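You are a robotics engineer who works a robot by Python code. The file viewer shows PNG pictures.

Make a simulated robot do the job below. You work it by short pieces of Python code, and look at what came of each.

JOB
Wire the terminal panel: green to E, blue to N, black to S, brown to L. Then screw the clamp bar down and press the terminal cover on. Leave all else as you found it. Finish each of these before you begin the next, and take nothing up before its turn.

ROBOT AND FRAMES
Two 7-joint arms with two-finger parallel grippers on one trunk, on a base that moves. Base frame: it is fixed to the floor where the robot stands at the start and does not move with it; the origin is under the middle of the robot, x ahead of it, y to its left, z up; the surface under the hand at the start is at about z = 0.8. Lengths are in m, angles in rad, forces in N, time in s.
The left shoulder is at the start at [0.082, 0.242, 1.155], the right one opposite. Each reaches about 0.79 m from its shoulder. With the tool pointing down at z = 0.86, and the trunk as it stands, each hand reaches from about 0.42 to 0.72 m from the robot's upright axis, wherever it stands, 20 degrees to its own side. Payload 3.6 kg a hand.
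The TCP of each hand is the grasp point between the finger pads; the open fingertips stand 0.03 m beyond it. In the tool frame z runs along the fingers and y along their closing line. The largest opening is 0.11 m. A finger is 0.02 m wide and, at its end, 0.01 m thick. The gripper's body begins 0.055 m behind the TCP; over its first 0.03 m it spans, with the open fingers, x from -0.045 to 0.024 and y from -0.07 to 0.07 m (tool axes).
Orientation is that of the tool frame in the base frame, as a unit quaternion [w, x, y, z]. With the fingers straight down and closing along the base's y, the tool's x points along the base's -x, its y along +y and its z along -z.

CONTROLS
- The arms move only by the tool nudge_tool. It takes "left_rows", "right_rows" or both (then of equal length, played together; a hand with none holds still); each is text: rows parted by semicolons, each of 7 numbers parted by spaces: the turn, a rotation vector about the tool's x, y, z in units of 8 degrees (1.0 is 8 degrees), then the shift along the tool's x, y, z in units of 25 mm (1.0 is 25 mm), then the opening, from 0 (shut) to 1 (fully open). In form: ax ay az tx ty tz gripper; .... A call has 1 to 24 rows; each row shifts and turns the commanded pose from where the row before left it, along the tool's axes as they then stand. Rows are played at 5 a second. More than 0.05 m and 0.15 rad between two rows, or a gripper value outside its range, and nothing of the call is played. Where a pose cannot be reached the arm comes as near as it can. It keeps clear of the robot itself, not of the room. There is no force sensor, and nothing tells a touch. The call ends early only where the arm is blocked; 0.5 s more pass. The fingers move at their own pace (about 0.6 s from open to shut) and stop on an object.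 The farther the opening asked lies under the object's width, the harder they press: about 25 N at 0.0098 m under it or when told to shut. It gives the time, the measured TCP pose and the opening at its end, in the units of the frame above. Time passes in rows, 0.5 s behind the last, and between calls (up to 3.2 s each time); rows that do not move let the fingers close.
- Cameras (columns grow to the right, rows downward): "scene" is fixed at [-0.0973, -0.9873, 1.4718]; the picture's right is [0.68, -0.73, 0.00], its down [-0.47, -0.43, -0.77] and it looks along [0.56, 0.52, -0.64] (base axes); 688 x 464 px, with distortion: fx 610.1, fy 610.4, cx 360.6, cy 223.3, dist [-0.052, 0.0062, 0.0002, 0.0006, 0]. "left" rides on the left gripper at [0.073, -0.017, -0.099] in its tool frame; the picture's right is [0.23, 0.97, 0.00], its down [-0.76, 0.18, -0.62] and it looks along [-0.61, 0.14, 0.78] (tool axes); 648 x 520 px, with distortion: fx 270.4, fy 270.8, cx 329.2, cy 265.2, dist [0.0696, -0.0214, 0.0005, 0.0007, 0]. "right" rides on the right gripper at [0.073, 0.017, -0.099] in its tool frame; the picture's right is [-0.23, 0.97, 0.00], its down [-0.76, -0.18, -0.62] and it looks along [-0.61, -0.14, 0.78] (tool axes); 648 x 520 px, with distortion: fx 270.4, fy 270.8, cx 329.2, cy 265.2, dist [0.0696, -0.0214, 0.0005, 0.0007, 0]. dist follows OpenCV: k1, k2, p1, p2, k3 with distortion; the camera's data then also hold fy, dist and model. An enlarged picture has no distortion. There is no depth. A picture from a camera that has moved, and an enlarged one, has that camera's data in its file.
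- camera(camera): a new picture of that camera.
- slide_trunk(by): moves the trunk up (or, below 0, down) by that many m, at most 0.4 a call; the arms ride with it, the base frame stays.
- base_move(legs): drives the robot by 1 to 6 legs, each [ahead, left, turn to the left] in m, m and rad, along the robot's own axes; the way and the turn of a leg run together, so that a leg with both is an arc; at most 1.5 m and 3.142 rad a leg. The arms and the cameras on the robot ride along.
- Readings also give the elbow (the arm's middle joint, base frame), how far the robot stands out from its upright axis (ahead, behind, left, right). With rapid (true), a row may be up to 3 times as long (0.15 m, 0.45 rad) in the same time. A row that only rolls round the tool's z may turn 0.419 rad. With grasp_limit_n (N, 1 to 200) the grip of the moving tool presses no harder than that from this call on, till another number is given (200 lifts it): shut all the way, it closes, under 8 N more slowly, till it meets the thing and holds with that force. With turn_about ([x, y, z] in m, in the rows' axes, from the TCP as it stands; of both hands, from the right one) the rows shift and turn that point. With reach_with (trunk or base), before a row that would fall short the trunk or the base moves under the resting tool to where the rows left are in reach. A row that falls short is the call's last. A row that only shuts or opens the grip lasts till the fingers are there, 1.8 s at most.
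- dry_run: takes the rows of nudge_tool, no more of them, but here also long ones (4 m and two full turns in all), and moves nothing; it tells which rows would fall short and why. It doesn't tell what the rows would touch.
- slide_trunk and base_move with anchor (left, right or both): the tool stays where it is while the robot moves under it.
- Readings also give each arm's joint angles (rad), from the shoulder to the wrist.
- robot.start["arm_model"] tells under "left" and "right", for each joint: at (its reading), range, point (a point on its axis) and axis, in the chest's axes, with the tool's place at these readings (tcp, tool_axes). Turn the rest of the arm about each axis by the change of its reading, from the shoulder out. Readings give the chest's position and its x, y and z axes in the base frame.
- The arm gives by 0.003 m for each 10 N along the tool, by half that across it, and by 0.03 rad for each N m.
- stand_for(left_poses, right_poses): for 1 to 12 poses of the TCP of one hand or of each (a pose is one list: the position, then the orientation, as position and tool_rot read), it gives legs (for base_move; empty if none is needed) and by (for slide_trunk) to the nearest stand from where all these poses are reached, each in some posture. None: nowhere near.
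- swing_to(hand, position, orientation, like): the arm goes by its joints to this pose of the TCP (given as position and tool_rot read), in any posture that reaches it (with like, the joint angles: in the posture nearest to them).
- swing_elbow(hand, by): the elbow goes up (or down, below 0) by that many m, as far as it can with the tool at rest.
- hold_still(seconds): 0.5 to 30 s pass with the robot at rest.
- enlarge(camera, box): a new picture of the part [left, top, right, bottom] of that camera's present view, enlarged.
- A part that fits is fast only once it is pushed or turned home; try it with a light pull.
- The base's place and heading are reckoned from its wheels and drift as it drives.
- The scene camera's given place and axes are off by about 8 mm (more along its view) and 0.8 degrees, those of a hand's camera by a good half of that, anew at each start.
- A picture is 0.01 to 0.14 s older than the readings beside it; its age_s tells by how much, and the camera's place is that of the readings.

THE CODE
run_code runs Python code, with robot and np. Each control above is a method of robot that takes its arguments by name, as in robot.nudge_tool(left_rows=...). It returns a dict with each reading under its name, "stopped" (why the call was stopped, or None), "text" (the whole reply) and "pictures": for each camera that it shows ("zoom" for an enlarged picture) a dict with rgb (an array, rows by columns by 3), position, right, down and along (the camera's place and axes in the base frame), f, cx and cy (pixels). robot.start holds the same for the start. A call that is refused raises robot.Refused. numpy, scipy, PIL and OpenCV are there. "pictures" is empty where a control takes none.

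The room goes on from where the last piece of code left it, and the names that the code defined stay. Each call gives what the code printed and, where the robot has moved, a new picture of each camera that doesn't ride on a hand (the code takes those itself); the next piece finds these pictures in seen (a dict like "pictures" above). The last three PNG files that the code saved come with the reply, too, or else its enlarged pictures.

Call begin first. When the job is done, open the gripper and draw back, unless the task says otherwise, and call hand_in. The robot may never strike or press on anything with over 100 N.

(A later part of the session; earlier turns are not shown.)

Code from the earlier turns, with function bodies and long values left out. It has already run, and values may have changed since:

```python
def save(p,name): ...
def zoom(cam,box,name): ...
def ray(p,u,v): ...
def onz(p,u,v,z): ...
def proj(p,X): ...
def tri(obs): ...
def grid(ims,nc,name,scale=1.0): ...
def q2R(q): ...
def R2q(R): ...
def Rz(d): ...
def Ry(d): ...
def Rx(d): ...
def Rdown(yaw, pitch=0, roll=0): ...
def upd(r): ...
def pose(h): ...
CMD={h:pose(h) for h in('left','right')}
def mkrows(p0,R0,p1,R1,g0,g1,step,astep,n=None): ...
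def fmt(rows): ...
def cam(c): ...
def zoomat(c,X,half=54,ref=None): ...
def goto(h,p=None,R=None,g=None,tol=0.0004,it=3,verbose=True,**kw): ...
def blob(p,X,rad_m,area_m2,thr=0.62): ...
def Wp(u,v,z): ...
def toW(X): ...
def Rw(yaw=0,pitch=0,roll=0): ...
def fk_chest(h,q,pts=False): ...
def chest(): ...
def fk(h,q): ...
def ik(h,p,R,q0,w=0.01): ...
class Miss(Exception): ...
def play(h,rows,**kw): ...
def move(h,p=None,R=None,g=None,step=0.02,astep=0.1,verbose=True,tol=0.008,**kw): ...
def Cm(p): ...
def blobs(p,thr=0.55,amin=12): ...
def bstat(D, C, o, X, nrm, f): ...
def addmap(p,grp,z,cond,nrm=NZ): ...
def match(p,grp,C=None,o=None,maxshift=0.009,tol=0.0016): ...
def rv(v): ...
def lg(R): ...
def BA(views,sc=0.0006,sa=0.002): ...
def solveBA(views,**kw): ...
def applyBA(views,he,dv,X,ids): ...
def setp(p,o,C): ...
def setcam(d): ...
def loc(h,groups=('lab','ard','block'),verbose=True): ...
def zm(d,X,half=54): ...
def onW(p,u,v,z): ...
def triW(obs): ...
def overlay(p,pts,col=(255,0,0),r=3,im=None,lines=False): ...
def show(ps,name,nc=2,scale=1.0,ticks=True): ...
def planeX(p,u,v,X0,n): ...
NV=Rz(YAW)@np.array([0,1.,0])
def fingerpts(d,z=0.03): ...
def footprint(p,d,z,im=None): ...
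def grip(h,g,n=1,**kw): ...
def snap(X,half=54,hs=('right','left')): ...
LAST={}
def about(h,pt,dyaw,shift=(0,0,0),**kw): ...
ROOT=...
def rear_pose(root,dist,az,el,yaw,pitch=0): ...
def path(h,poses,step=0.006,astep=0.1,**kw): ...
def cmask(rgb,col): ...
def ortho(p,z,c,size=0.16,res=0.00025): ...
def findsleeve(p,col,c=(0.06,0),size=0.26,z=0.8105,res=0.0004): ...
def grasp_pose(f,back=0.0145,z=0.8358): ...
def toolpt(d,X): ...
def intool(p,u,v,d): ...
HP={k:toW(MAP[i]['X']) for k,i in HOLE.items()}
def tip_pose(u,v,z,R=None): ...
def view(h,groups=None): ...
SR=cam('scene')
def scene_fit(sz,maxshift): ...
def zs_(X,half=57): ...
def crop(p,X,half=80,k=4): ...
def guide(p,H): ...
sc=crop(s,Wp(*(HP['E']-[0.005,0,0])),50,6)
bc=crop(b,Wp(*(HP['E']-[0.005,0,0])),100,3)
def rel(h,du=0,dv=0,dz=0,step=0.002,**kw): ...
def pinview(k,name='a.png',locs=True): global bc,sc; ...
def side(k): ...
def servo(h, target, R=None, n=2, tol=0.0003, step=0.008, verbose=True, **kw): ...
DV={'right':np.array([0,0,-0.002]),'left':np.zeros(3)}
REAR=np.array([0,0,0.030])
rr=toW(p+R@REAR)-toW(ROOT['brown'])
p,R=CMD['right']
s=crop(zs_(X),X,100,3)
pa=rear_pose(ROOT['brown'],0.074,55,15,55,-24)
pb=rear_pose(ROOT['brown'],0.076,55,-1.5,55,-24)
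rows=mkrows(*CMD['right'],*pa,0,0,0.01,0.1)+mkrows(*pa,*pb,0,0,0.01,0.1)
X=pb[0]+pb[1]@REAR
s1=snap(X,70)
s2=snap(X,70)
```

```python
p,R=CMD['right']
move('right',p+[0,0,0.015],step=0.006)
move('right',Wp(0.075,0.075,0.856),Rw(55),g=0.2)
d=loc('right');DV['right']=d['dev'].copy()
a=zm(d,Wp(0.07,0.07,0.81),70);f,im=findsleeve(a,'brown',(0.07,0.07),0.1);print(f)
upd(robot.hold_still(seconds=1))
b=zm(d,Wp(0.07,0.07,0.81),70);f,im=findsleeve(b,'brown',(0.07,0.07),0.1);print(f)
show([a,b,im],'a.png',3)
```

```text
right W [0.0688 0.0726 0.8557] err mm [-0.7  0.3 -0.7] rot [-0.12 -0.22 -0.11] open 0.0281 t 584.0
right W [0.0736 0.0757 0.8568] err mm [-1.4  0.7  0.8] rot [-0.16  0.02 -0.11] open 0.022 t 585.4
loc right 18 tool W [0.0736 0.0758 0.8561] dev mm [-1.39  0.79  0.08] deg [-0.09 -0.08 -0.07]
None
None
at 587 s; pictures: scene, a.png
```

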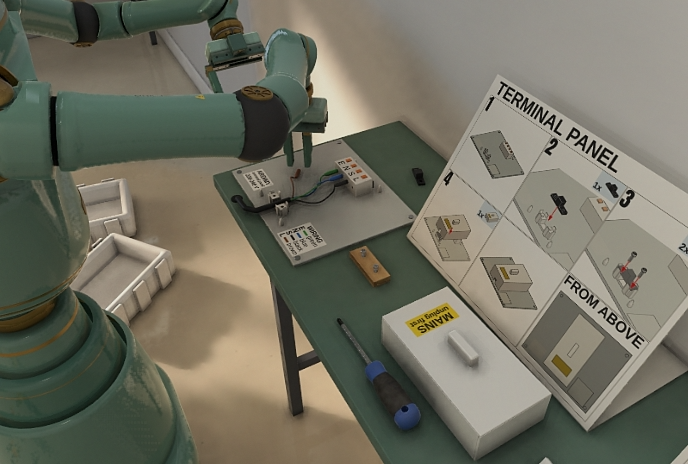

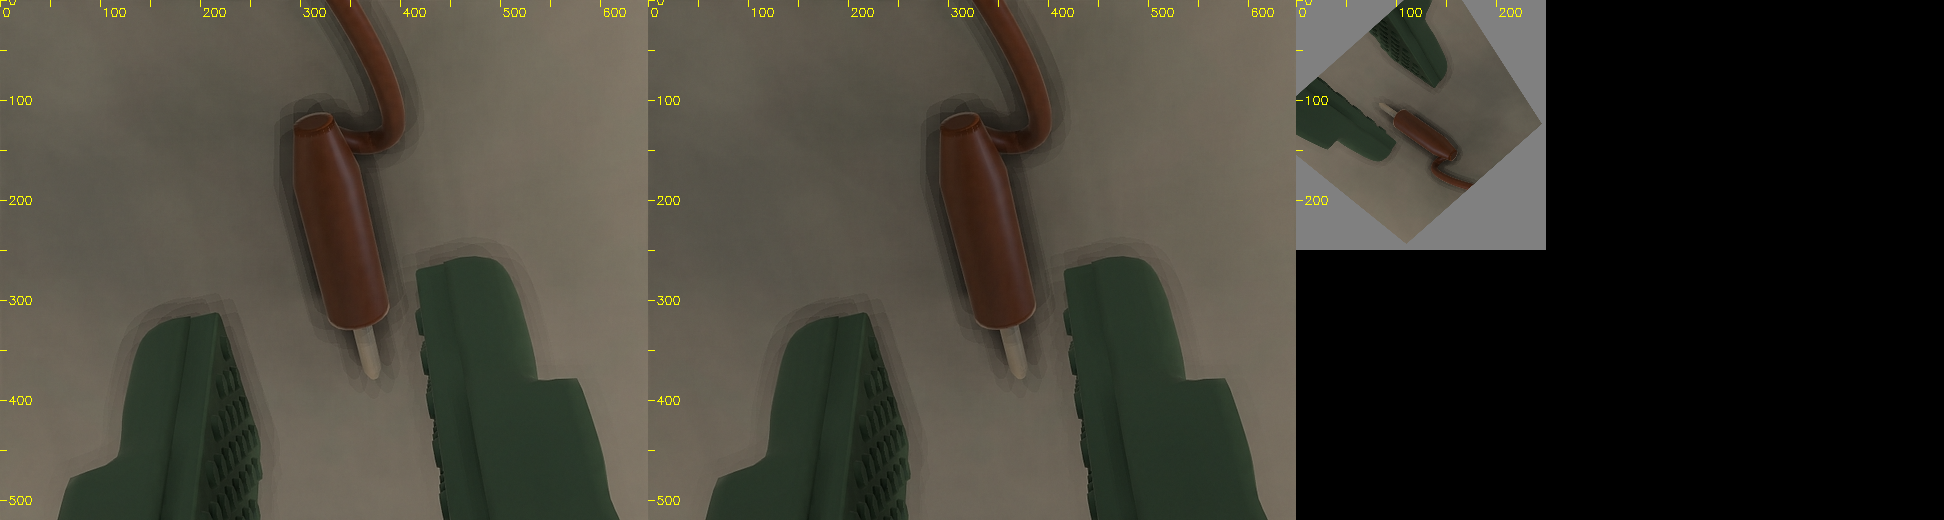

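```python
tip=onW(b,374,378,0.8095);fr=onW(b,358,309,0.8103);re=onW(b,314,123,0.8125);print(tip,fr,re,np.linalg.norm(tip-fr),np.linalg.norm(re-fr))
ax=(tip-re)[:2];ax/=np.linalg.norm(ax);yaw=np.degrees(np.arctan2(ax[1],ax[0]));print(yaw)
c=fr[:2]-ax*0.0095
d=servo('right',Wp(c[0],c[1],0.848),Rw(yaw),g=0.14)
a=zm(d,Wp(c[0],c[1],0.81),60);a=footprint(a,d,0.8105)
d=servo('right',Wp(c[0],c[1],0.8370),n=1,step=0.004)
grip('right',0.0,3)
s2=snap(Wp(c[0],c[1],0.81),60)
rel('right',0,0,10,step=0.004)
d=loc('right');e=zm(d,Wp(c[0],c[1],0.82),70)
show([a]+s2+[e],'a.png')
```

```text
[0.0791 0.0875 0.8095] [0.0725 0.0783 0.8103] [0.0572 0.057  0.8125] 0.011310781597502682 0.026303140578179365
54.35133469647096
servo right 18 [0.0669 0.0701 0.8486] err [-0.05 -0.48  0.59] dev [-1.6 -0.   1.1] deg [-0.12  0.04  0.06]
servo right 18 [0.0673 0.0709 0.8381] err [0.34 0.37 1.15] dev [-1.3  0.4  2.3] deg [-0.15  0.03  0.08]
open 0.0069
loc right 18 tool W [0.0666 0.0713 0.8382] dev mm [-1.96  0.71  2.36] deg [ 0.08  0.25 -0.34]
loc right 18 tool W [0.0677 0.0713 0.8474] dev mm [-0.84  0.67  1.57] deg [ 0.12  0.15 -0.33]
at 594 s; pictures: scene, a.png
```

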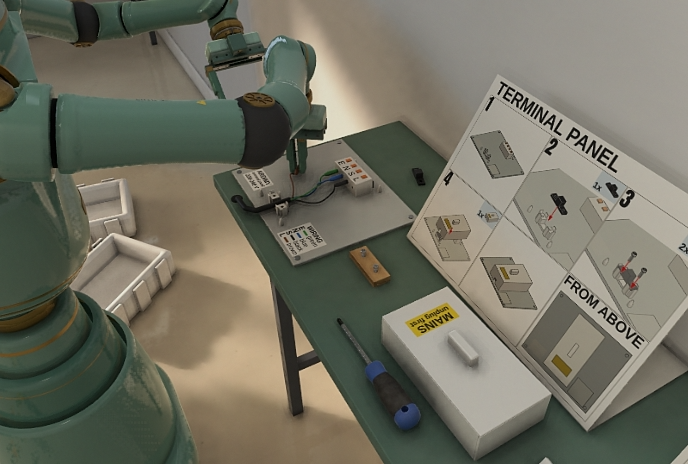

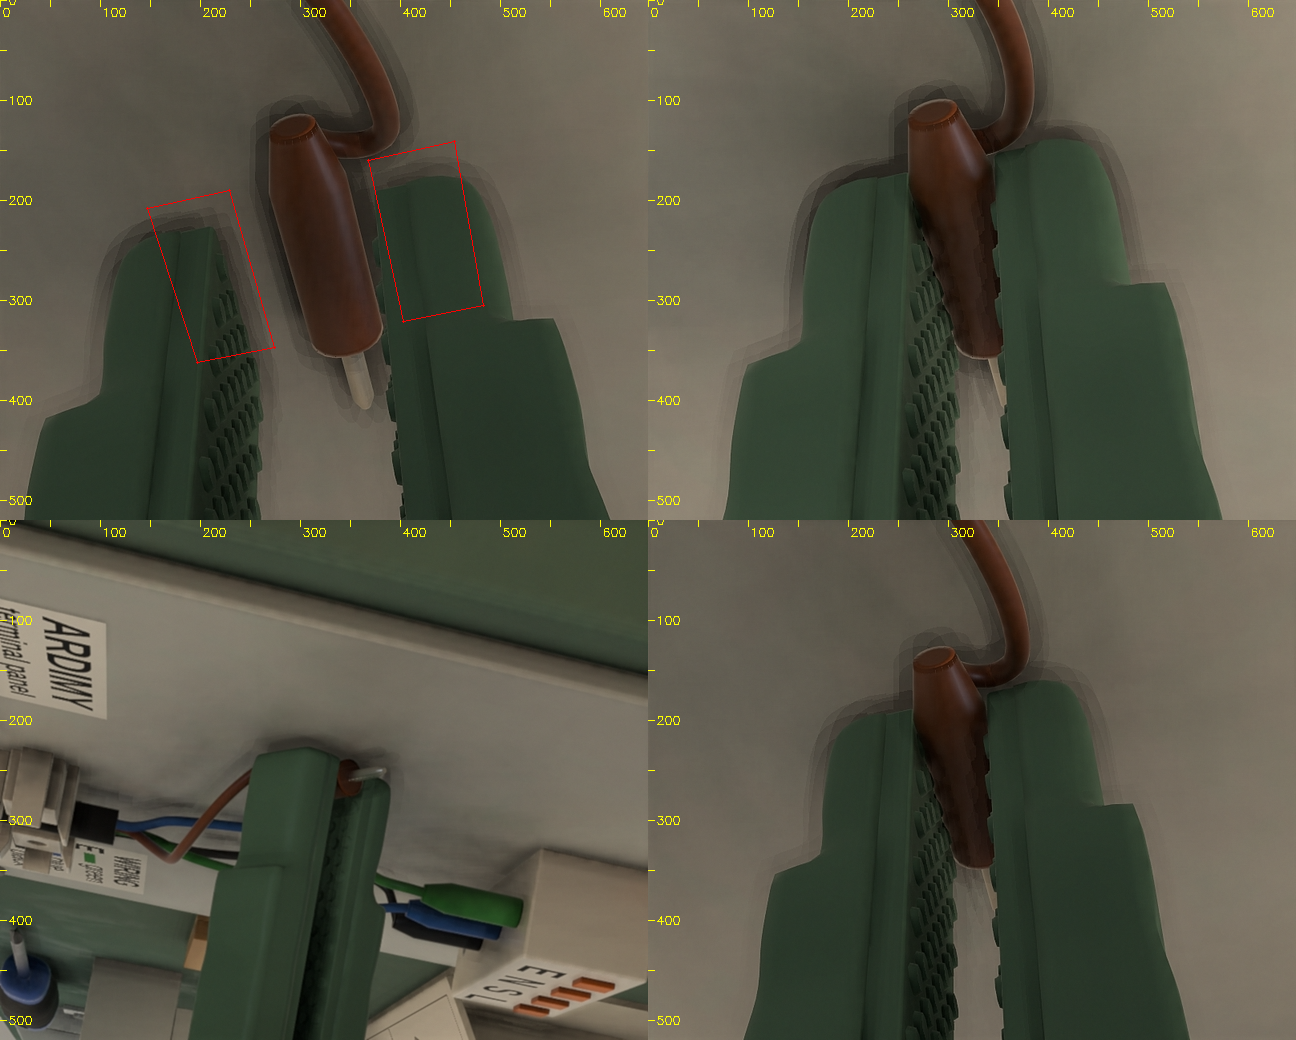

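```python
REAR=np.array([0.017,0,0.026])
ims=[]
for dist in (0.080,0.087,0.092):
    path('right',[rear_pose(ROOT['brown'],dist,50,14,48)],step=0.003)
    d=loc('right');p,R=d['tool'];ims.append(zm(d,p+R@np.array([0.03,0,0.028]),70))
    if np.linalg.norm(d['dev']-DV['right'])>0.002: break
show(ims,'a.png',3)
```

```text
loc right 18 tool W [0.0783 0.0723 0.8617] dev mm [-1.96  0.22  0.37] deg [-0.2  -0.04  0.06]
at 596 s; pictures: scene, a.png
```

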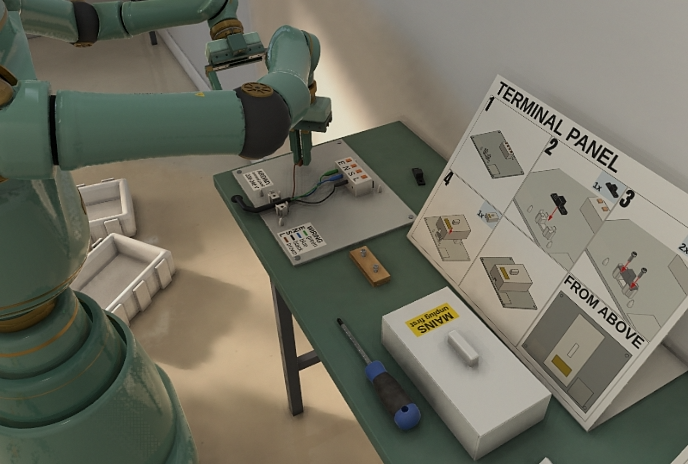

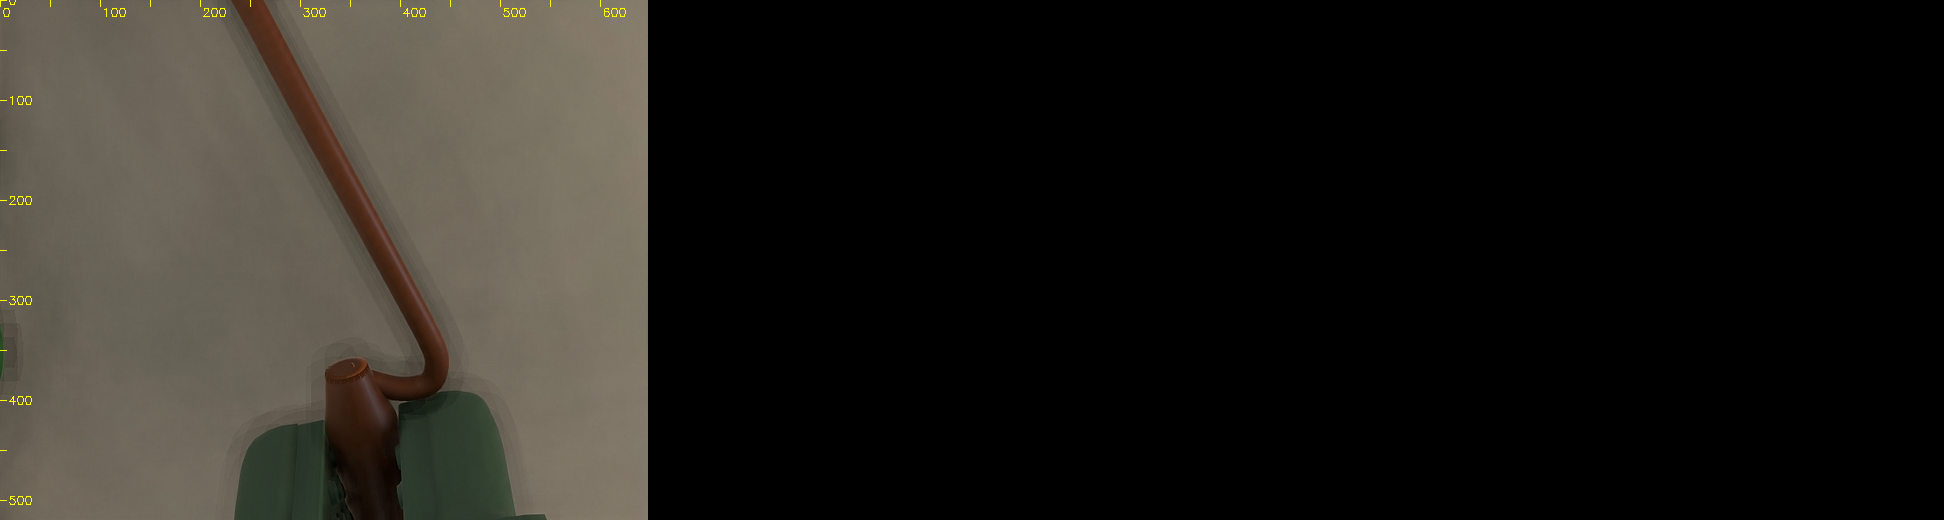

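```python
ims=[];d0=d['dev'].copy()
for dist in (0.083,0.086,0.089,0.092):
    path('right',[rear_pose(ROOT['brown'],dist,50,14,48)],step=0.0015)
    d=loc('right');p,R=d['tool'];ims.append(zm(d,p+R@np.array([0.025,0,0.028]),54))
    print(np.linalg.norm(p+R@REAR-ROOT['brown']))
    if np.linalg.norm(d['dev']-d0)>0.0017: break
dl=loc('left');ims.append(zm(dl,p+R@REAR,54));X=p+R@REAR;ims.append(crop(zs_(X),X,85,3))
show(ims,'a.png',3)
```

```text
loc right 18 tool W [0.0802 0.075  0.8628] dev mm [-1.98  0.72  0.76] deg [-0.18 -0.02  0.07]
0.08246665835000132
loc right 18 tool W [0.0828 0.0774 0.8636] dev mm [-1.26  0.89  0.82] deg [-0.19 -0.03  0.11]
0.08604377460557382
loc right 18 tool W [0.085  0.0798 0.8645] dev mm [-0.91  1.01  0.93] deg [-0.18 -0.02  0.12]
0.08937516111752991
loc right 17 tool W [0.0866 0.0822 0.8653] dev mm [-1.14  1.15  1.06] deg [-0.18 -0.04  0.08]
0.09237696307603085
loc left 13 tool W [0.0593 0.2875 0.9011] dev mm [-0.69 -2.49  1.12] deg [-0.08  0.09  0.03]
at 599 s; pictures: scene, a.png
```

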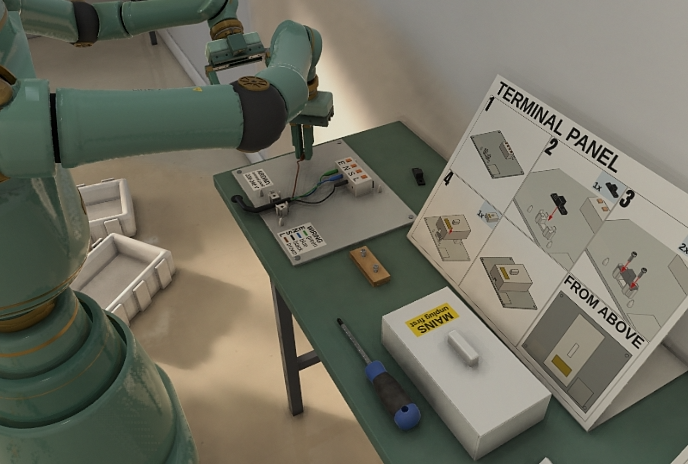

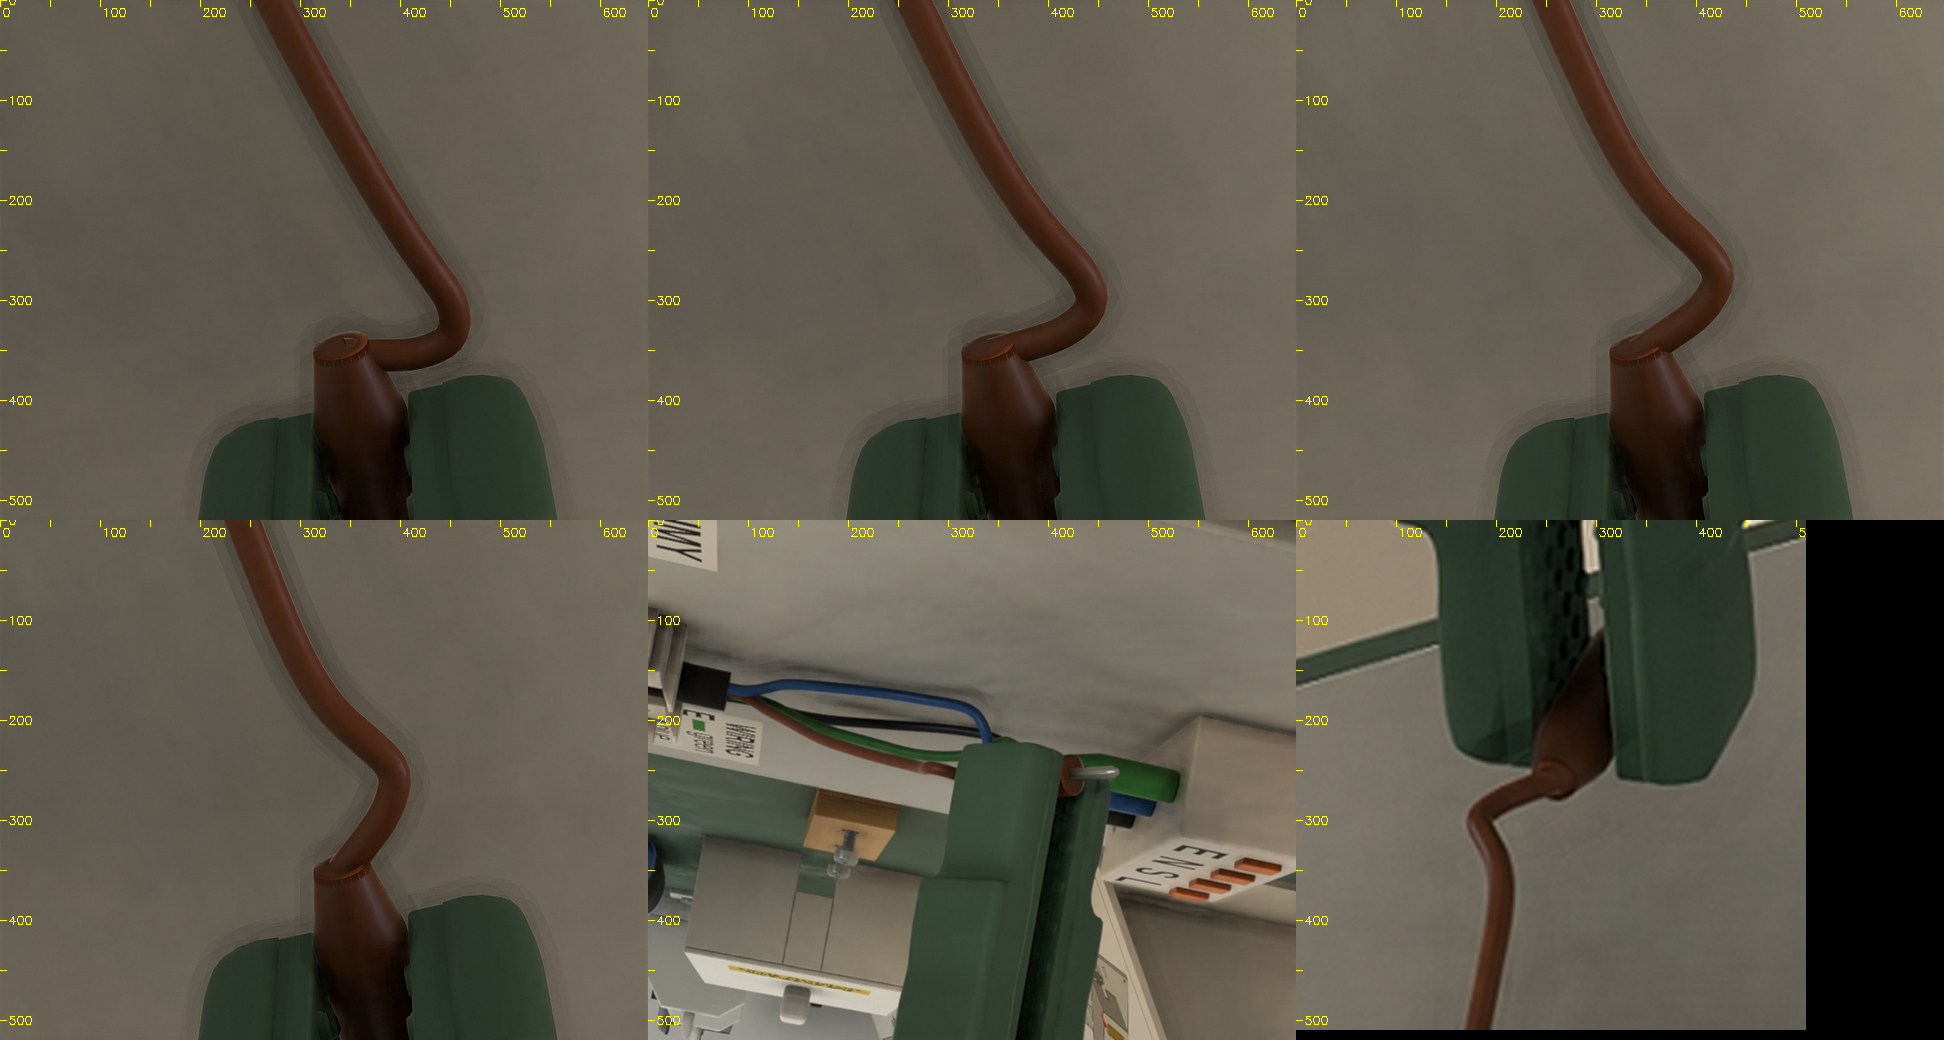

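```python
path('right',[rear_pose(ROOT['brown'],0.094,50,14,48)],step=0.002)
path('right',[rear_pose(ROOT['brown'],0.090,45,26,42),rear_pose(ROOT['brown'],0.088,20,26,20),rear_pose(ROOT['brown'],0.088,0,26,5),rear_pose(ROOT['brown'],0.086,-22,26,0)],step=0.007)
move('left',Wp(0.115,0.18,0.90),Rw(-90,45))
move('left',Wp(0.115,0.11,0.90),Rw(-90,45))
TIP=np.array([-0.021,0,0.0285]);DEV=np.array([-0.001,0.001,0])
path('right',[tip_pose(0.121,HP['L'][1]-0.002,0.845),tip_pose(0.121,HP['L'][1]-0.001,0.8225)],step=0.005)
pinview('L')
```

```text
left W [0.1156 0.1795 0.8999] err mm [ 0.6 -0.5 -0.1] rot [ 0.23 -0.03 -0.1 ] open 0.1098 t 606.4
left W [0.115  0.1086 0.8997] err mm [ 0.  -1.4 -0.3] rot [ 0.23 -0.03 -0.1 ] open 0.1098 t 607.6
loc right 9 tool W [ 0.1    -0.0338  0.8527] dev mm [-0.98  0.5   1.74] deg [ 0.05  0.06 -0.03]
at 610 s; pictures: scene, a.png
```

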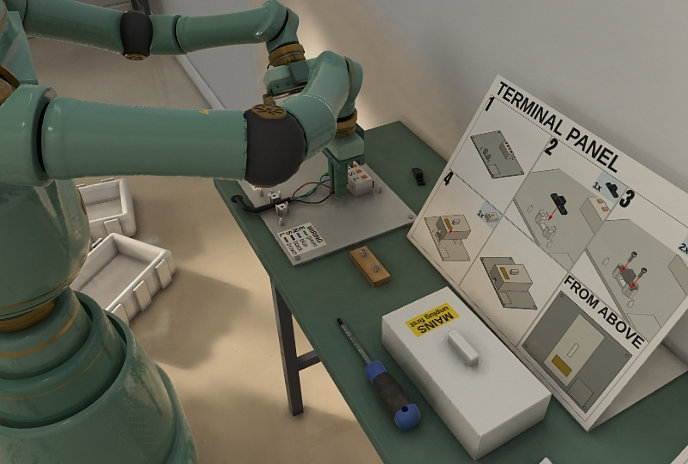

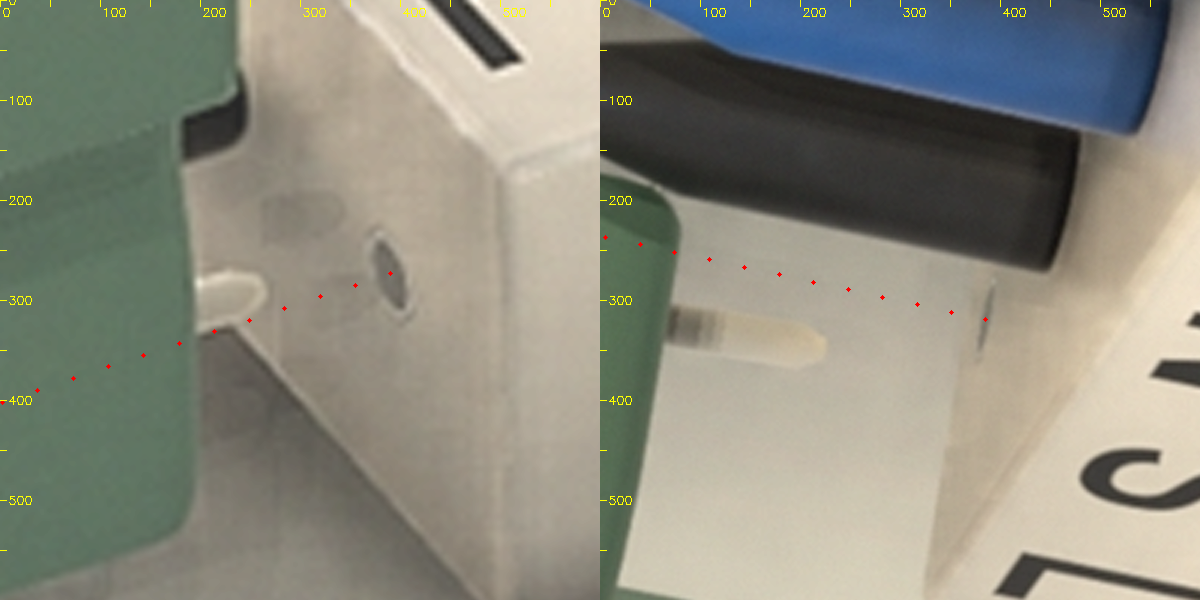

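```python
X,e=triW([(sc,267,290),(bc,227,347)]);print(X,e,(X-HP['L'])*1000)
TIP=toolpt(LAST['right'],Wp(*X));print(TIP)
DV['right']=LAST['right']['dev'].copy()
d=servo('right',Wp(HP['L'][0]-0.003,HP['L'][1],HP['L'][2])-Rw(0,3.5)@TIP,Rw(0,3.5),step=0.003)
pinview('L')
```

```text
[ 0.1199 -0.0342  0.825 ] [0.26 0.26] [-8.1925 -1.9483  2.9833]
[-0.0199 -0.0005  0.0277]
servo right 8 [ 0.1039 -0.0322  0.8474] err [ 0.33 -0.43 -1.03] dev [-1.   0.6  0.9] deg [ 0.1  -0.07  0.04]
loc right 8 tool W [ 0.1039 -0.0322  0.8474] dev mm [-1.03  0.64  0.92] deg [ 0.11 -0.07  0.04]
at 611 s; pictures: scene, a.png
```

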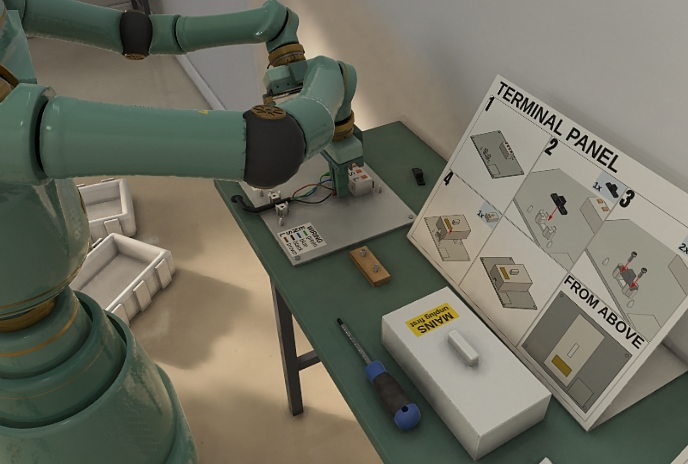

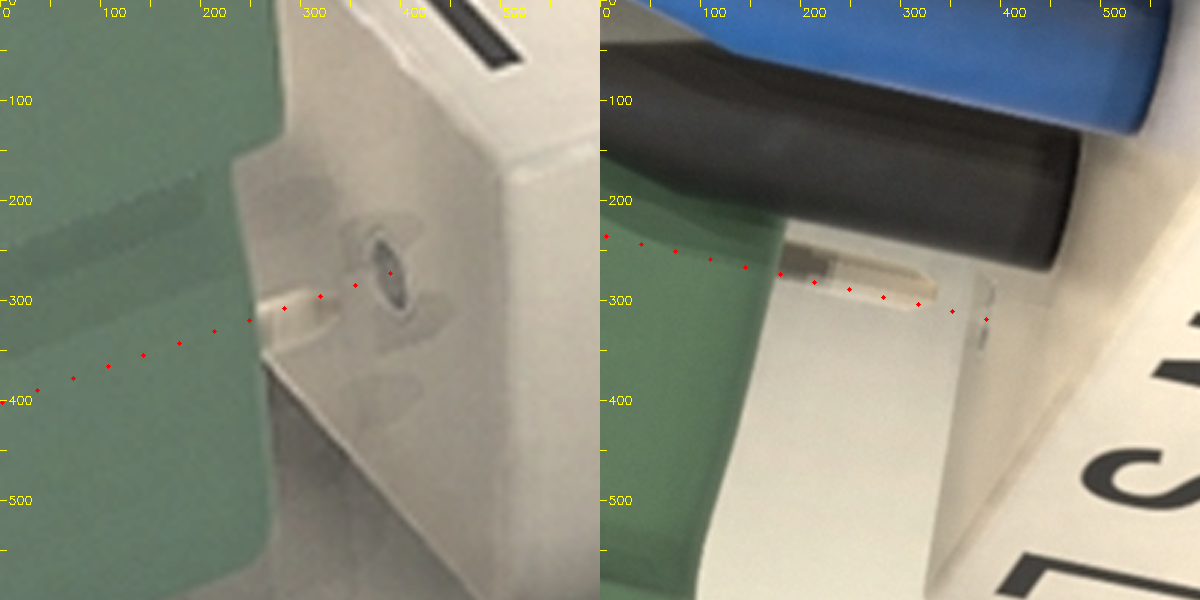

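```python
X,e=triW([(sc,341,304),(bc,338,293)]);dd=(HP['L']-X)*1000;print(dd,e)
rel('right',dd[0]-1.3,dd[1],dd[2],step=0.001)
pinview('L')
```

```text
[2.891  0.0694 0.8876] [0.06 0.06]
loc right 7 tool W [ 0.1055 -0.0324  0.8484] dev mm [-0.99  0.37  1.01] deg [ 0.11 -0.07  0.03]
at 612 s; pictures: scene, a.png
```

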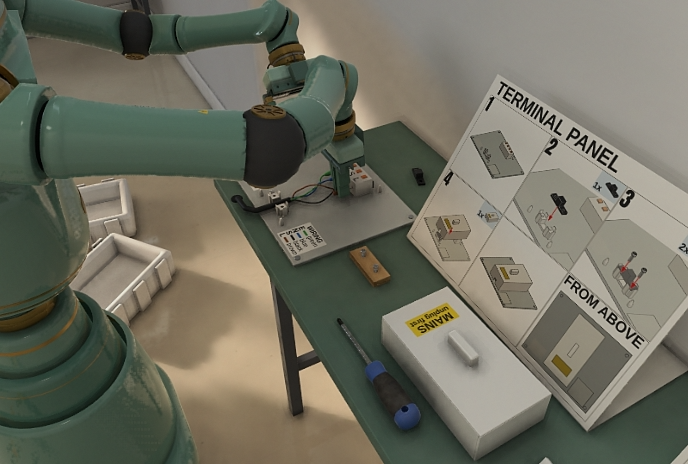

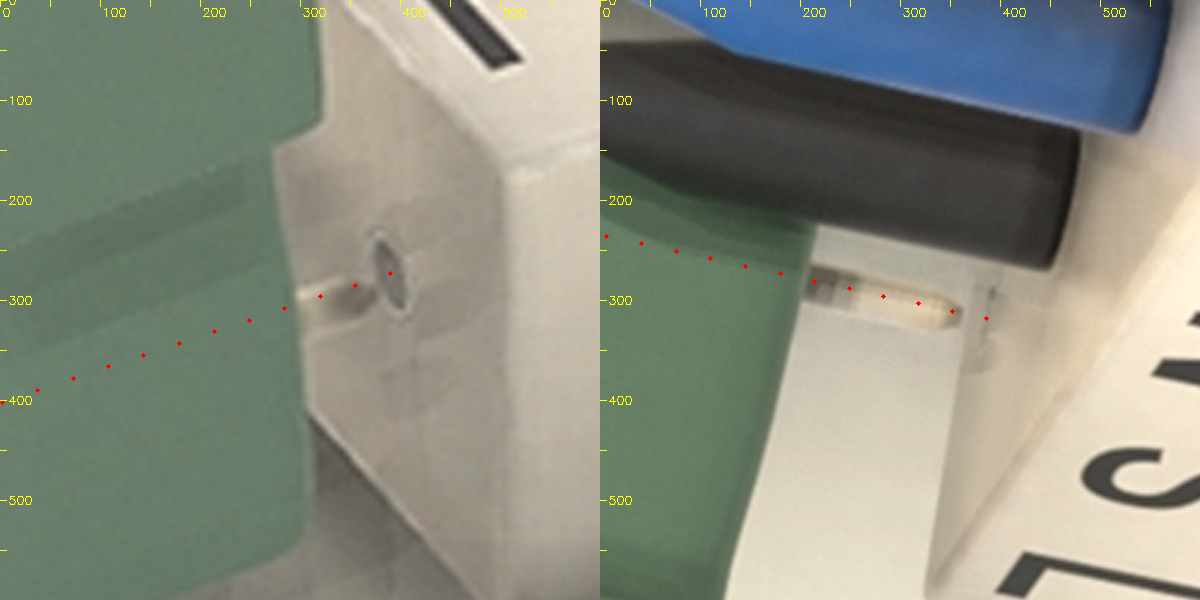

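```python
X,e=triW([(sc,375,294),(bc,362,315)]);dd=(HP['L']-X)*1000;print(dd,e)
rel('right',0,dd[1],dd[2],step=0.001)
rel('right',5,0,0,step=0.001);d=loc('right');ims=[side('L')]
rel('right',6,0,0,step=0.001);d=loc('right');ims.append(side('L'))
show(ims,'b.png',3)
pinview('L')
```

```text
[1.3032 0.903  0.2366] [0.03 0.03]
loc right 7 tool W [ 0.1095 -0.0317  0.8484] dev mm [-1.93  0.22  0.78] deg [ 0.04  0.03 -0.03]
loc right 6 tool W [ 0.1139 -0.0317  0.8486] dev mm [-3.54  0.2   0.92] deg [-0.09  0.19 -0.  ]
loc right 6 tool W [ 0.1139 -0.0317  0.8486] dev mm [-3.55  0.2   0.93] deg [-0.09  0.19 -0.  ]
at 615 s; pictures: scene, b.png, a.png
```

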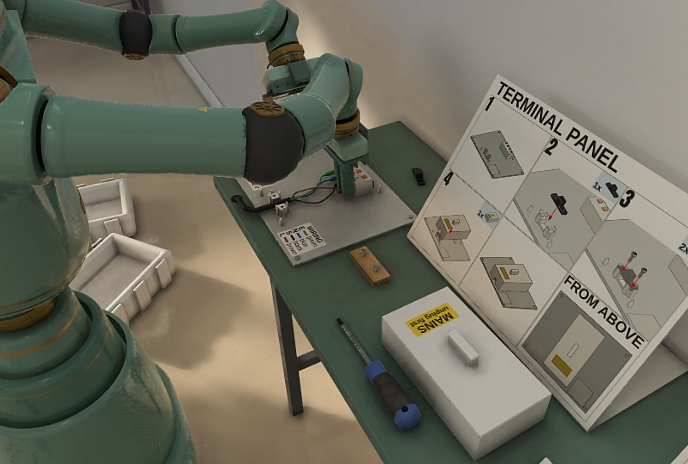

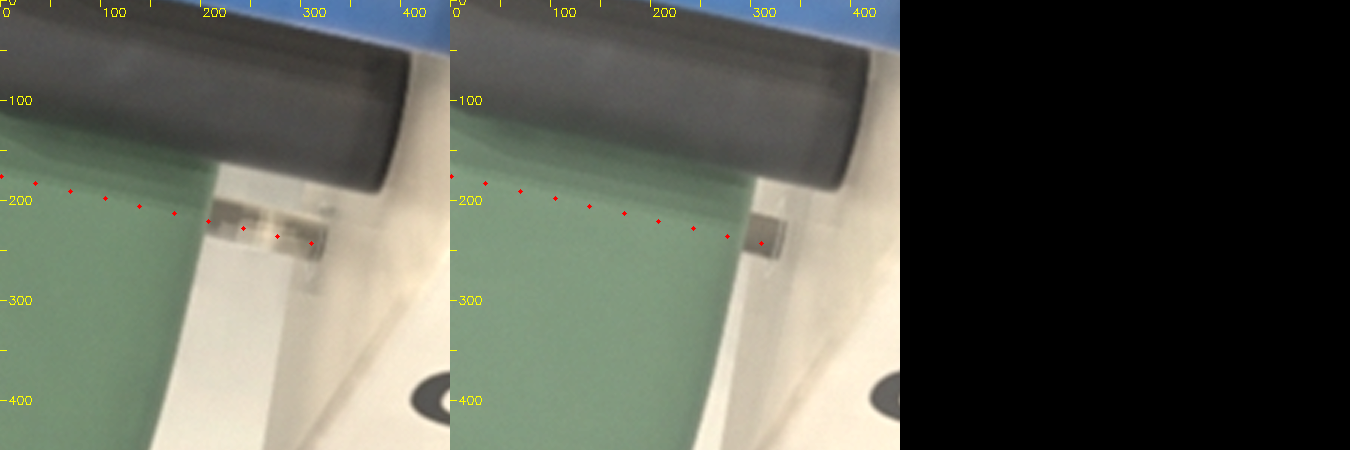

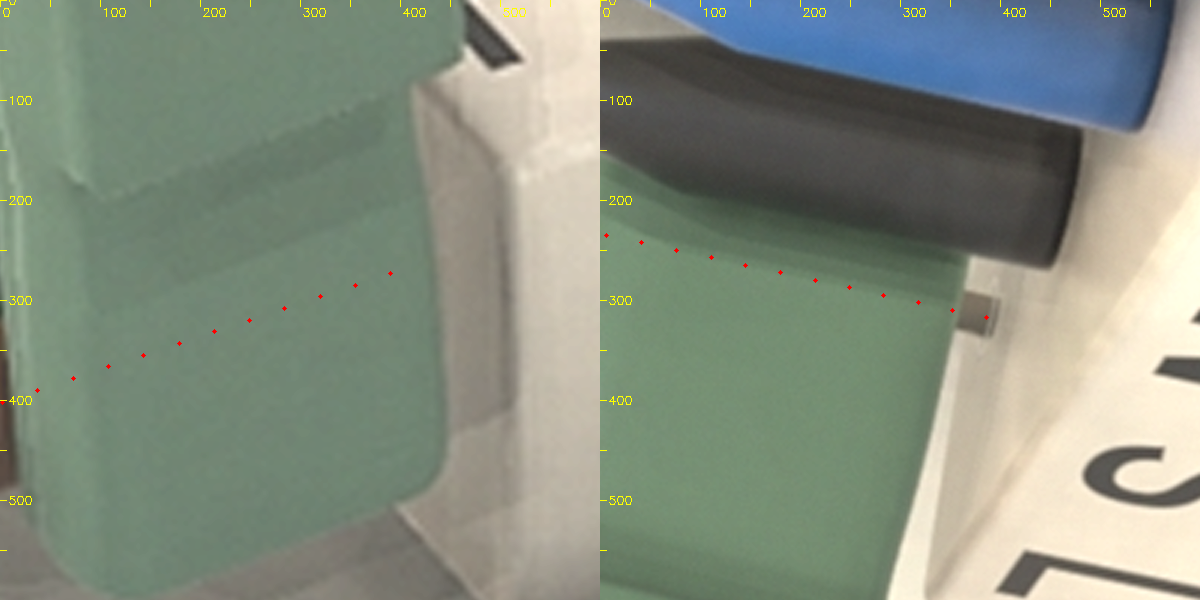

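```python
rel('right',-2,0,0,step=0.001)
grip('right',0.10,1)
rel('right',-5.5,0,-1.2,step=0.004)
grip('right',0.0,2);d=loc('right');ims=[side('L')]
for du in (6,2.3,-4.2,-1.7,5.2,-3):
    rel('right',du,0,0,step=0.001);d=loc('right');ims.append(side('L'))
show(ims,'a.png',4,0.8)
```

```text
open 0.0109
open 0.007
loc right 7 tool W [ 0.1087 -0.0314  0.8473] dev mm [-1.24  0.47  0.87] deg [ 0.16  0.01 -0.19]
loc right 6 tool W [ 0.1114 -0.0312  0.8474] dev mm [-4.56  0.72  0.92] deg [-0.32  0.15 -0.34]
loc right 2 tool W [ 0.1153 -0.0308  0.8453] dev mm [-2.99  1.09 -1.15] deg [-0.02  0.05  0.19]
loc right 6 tool W [ 0.1131 -0.0313  0.8471] dev mm [-0.96  0.6   0.7 ] deg [-0.18  0.06 -0.3 ]
loc right 6 tool W [ 0.1131 -0.0313  0.847 ] dev mm [0.7  0.58 0.59] deg [-0.09 -0.06 -0.31]
loc right 2 tool W [ 0.115  -0.0309  0.8456] dev mm [-2.56  0.95 -0.88] deg [-0.02  0.04  0.17]
loc right 6 tool W [ 0.1131 -0.0313  0.8472] dev mm [-1.46  0.55  0.77] deg [-0.2   0.09 -0.25]
at 625 s; pictures: scene, a.png
```

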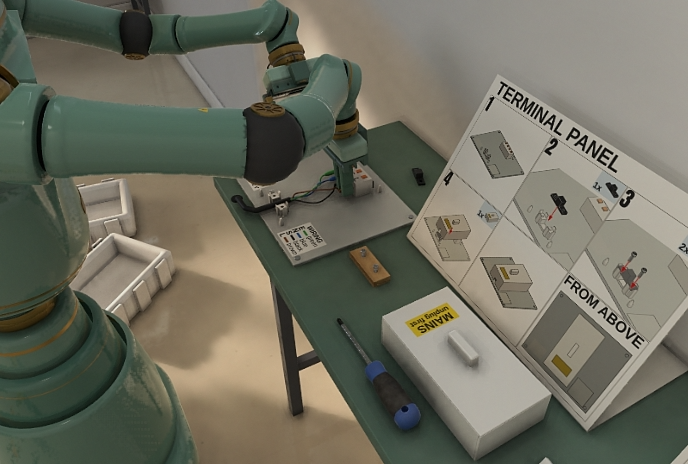

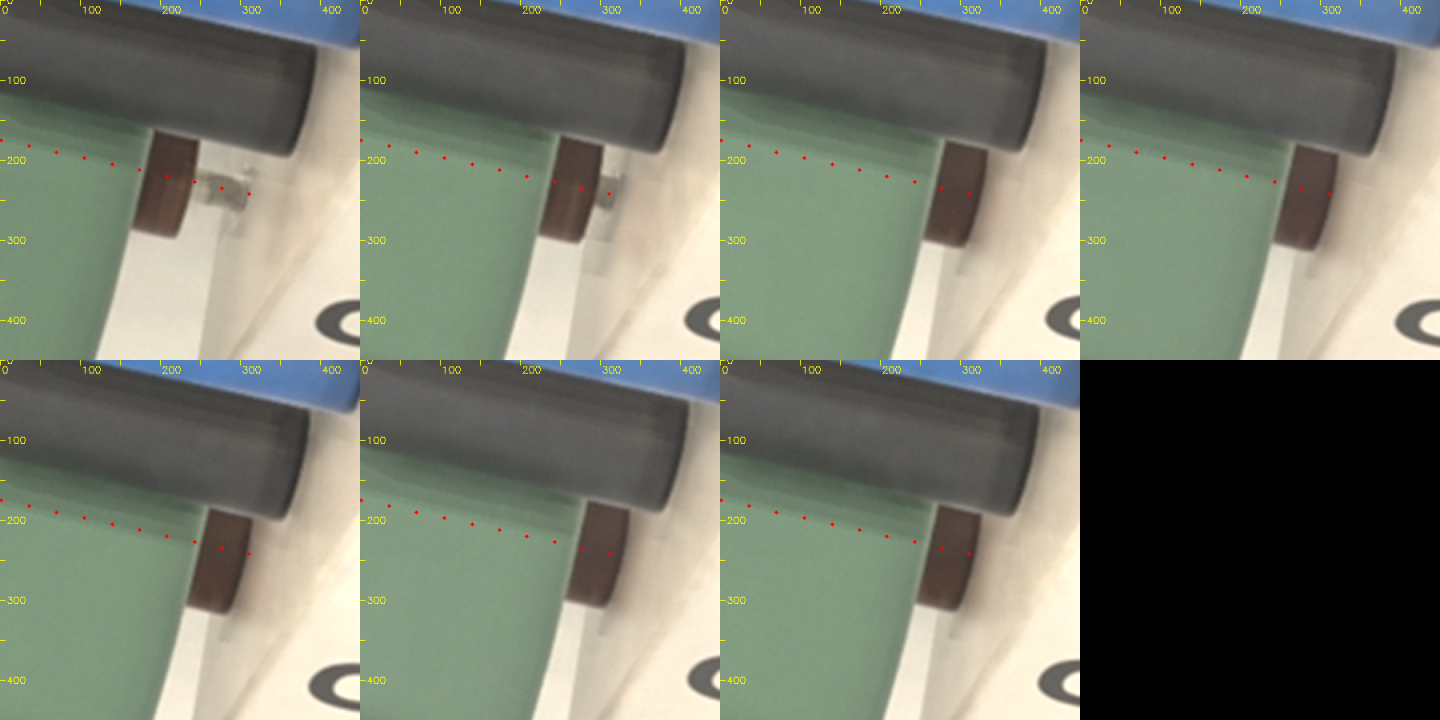

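```python
rel('right',4.5,0,0,step=0.001);rel('right',-4.5,0,0,step=0.001);d=loc('right')
grip('right',0.10,2)
rel('right',-2,0,0);rel('right',0,0,45,step=0.008)
move('right',Wp(0.17,0.0,0.91),Rw(0,0),g=0.8)
d=loc('right');a=zm(d,Wp(0.115,0.0,0.82),85)
move('left',Wp(0.14,0.11,0.90),Rw(-90,45))
dl=loc('left');b=zm(dl,Wp(0.11,0.0,0.82),54)
Xbar=np.array([0.672,-0.4255,0.81]);print(toW(Xbar))
c=zm(d,Xbar,54)
show([a,b,c,d['raw']],'a.png')
```

```text
loc right 6 tool W [ 0.1131 -0.0314  0.8473] dev mm [-1.45  0.53  0.83] deg [-0.22  0.13 -0.23]
open 0.011
right W [ 0.1697 -0.0002  0.9113] err mm [-0.3 -0.2  1.3] rot [-0.04  0.23 -0.34] open 0.0885 t 631.3
loc right 4 tool W [0.1702 0.0008 0.9106] dev mm [0.21 0.76 0.6 ] deg [ 0.09  0.   -0.2 ]
left W [0.1407 0.1085 0.8988] err mm [ 0.7 -1.5 -1.2] rot [ 0.08 -0.05 -0.09] open 0.1098 t 632.2
loc left 14 tool W [0.14   0.1091 0.8994] dev mm [ 0.02 -0.94 -0.6 ] deg [ 0.09 -0.03 -0.  ]
[ 0.2665 -0.0367  0.81  ]
at 632 s; pictures: scene, a.png
```

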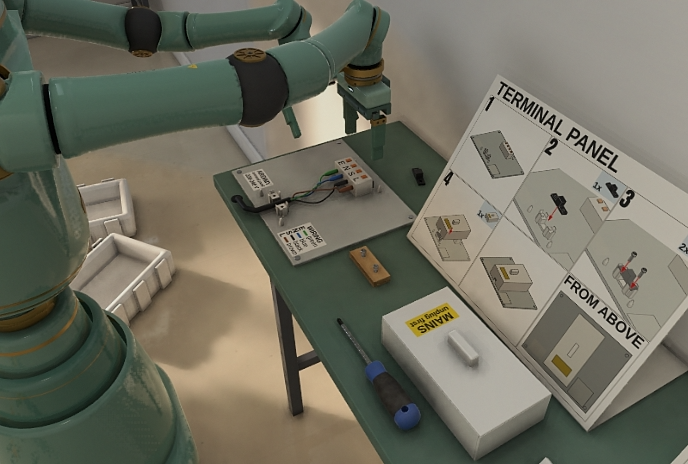

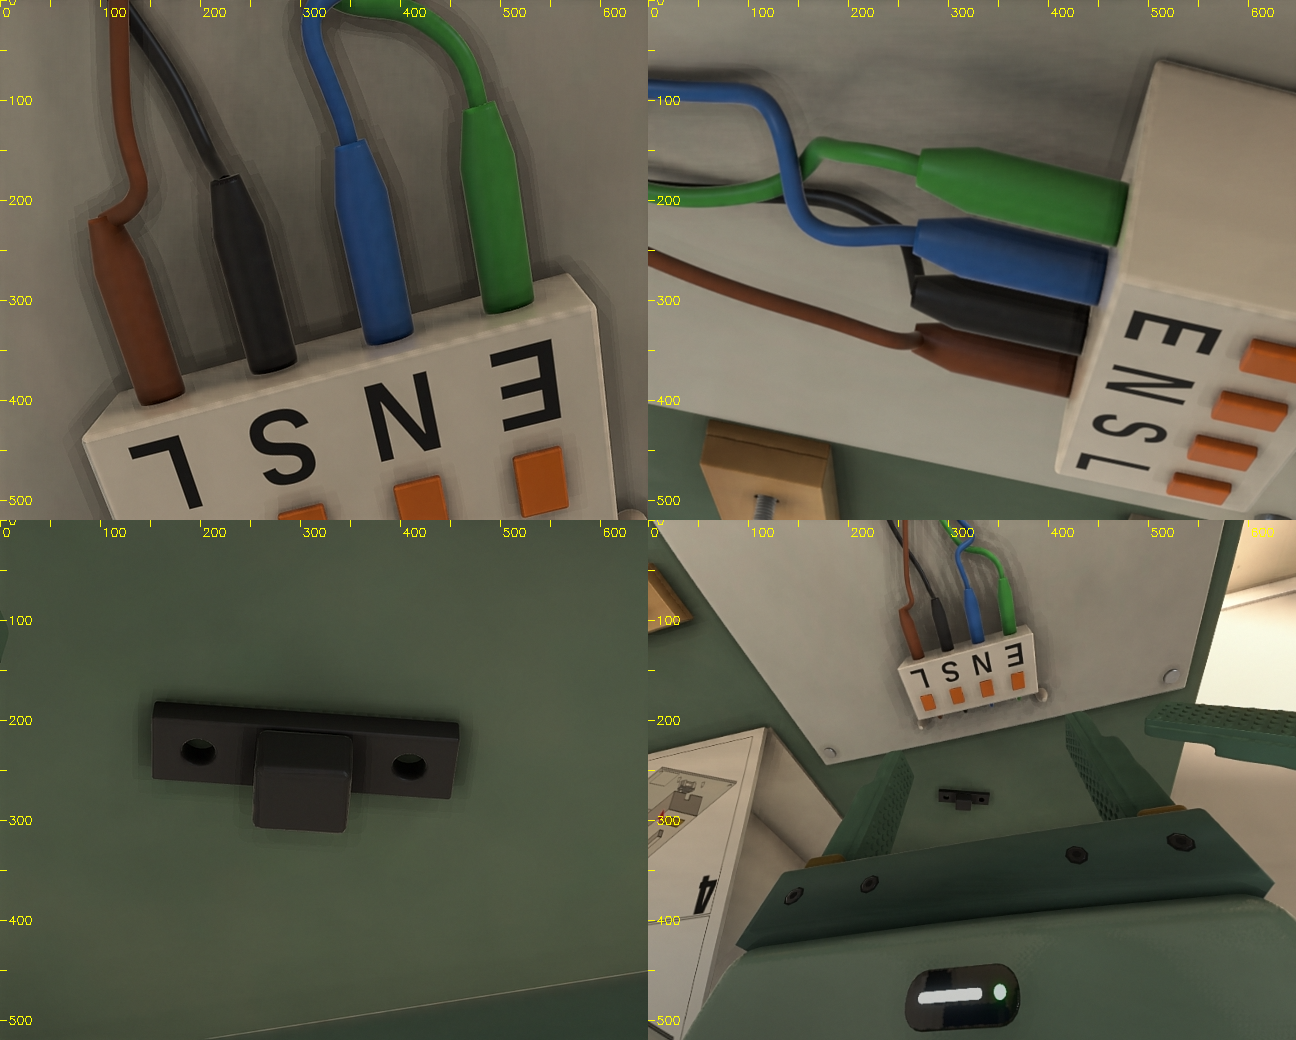

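```python
cR=c
s=crop(zs_(Xbar),Xbar,110,3)
move('left',Wp(0.20,0.14,0.90),Rw(-70,45))
dl=loc('left');b=zm(dl,Xbar,54)
def bright(p,g=0.6):
    return (255*(p['rgb']/255.)**g).astype(np.uint8)
show([bright(cR),bright(b),bright(s)],'a.png',3)
print('board top-left',toW(planeX(SR,499,74,Wp(0,-0.18,0),NV)),'bottom',onW(SR,407,240,0.80))
```

```text
left W [0.1991 0.1388 0.8997] err mm [-0.9 -1.2 -0.3] rot [-0.29  0.04 -0.26] open 0.1098 t 633.4
loc left 15 tool W [0.1978 0.1387 0.8996] dev mm [-2.21 -1.34 -0.43] deg [-0.19  0.08 -0.29]
board top-left [ 0.3023 -0.18    1.0639] bottom [ 0.1516 -0.1815  0.8   ]
at 633 s; pictures: scene, a.png
```

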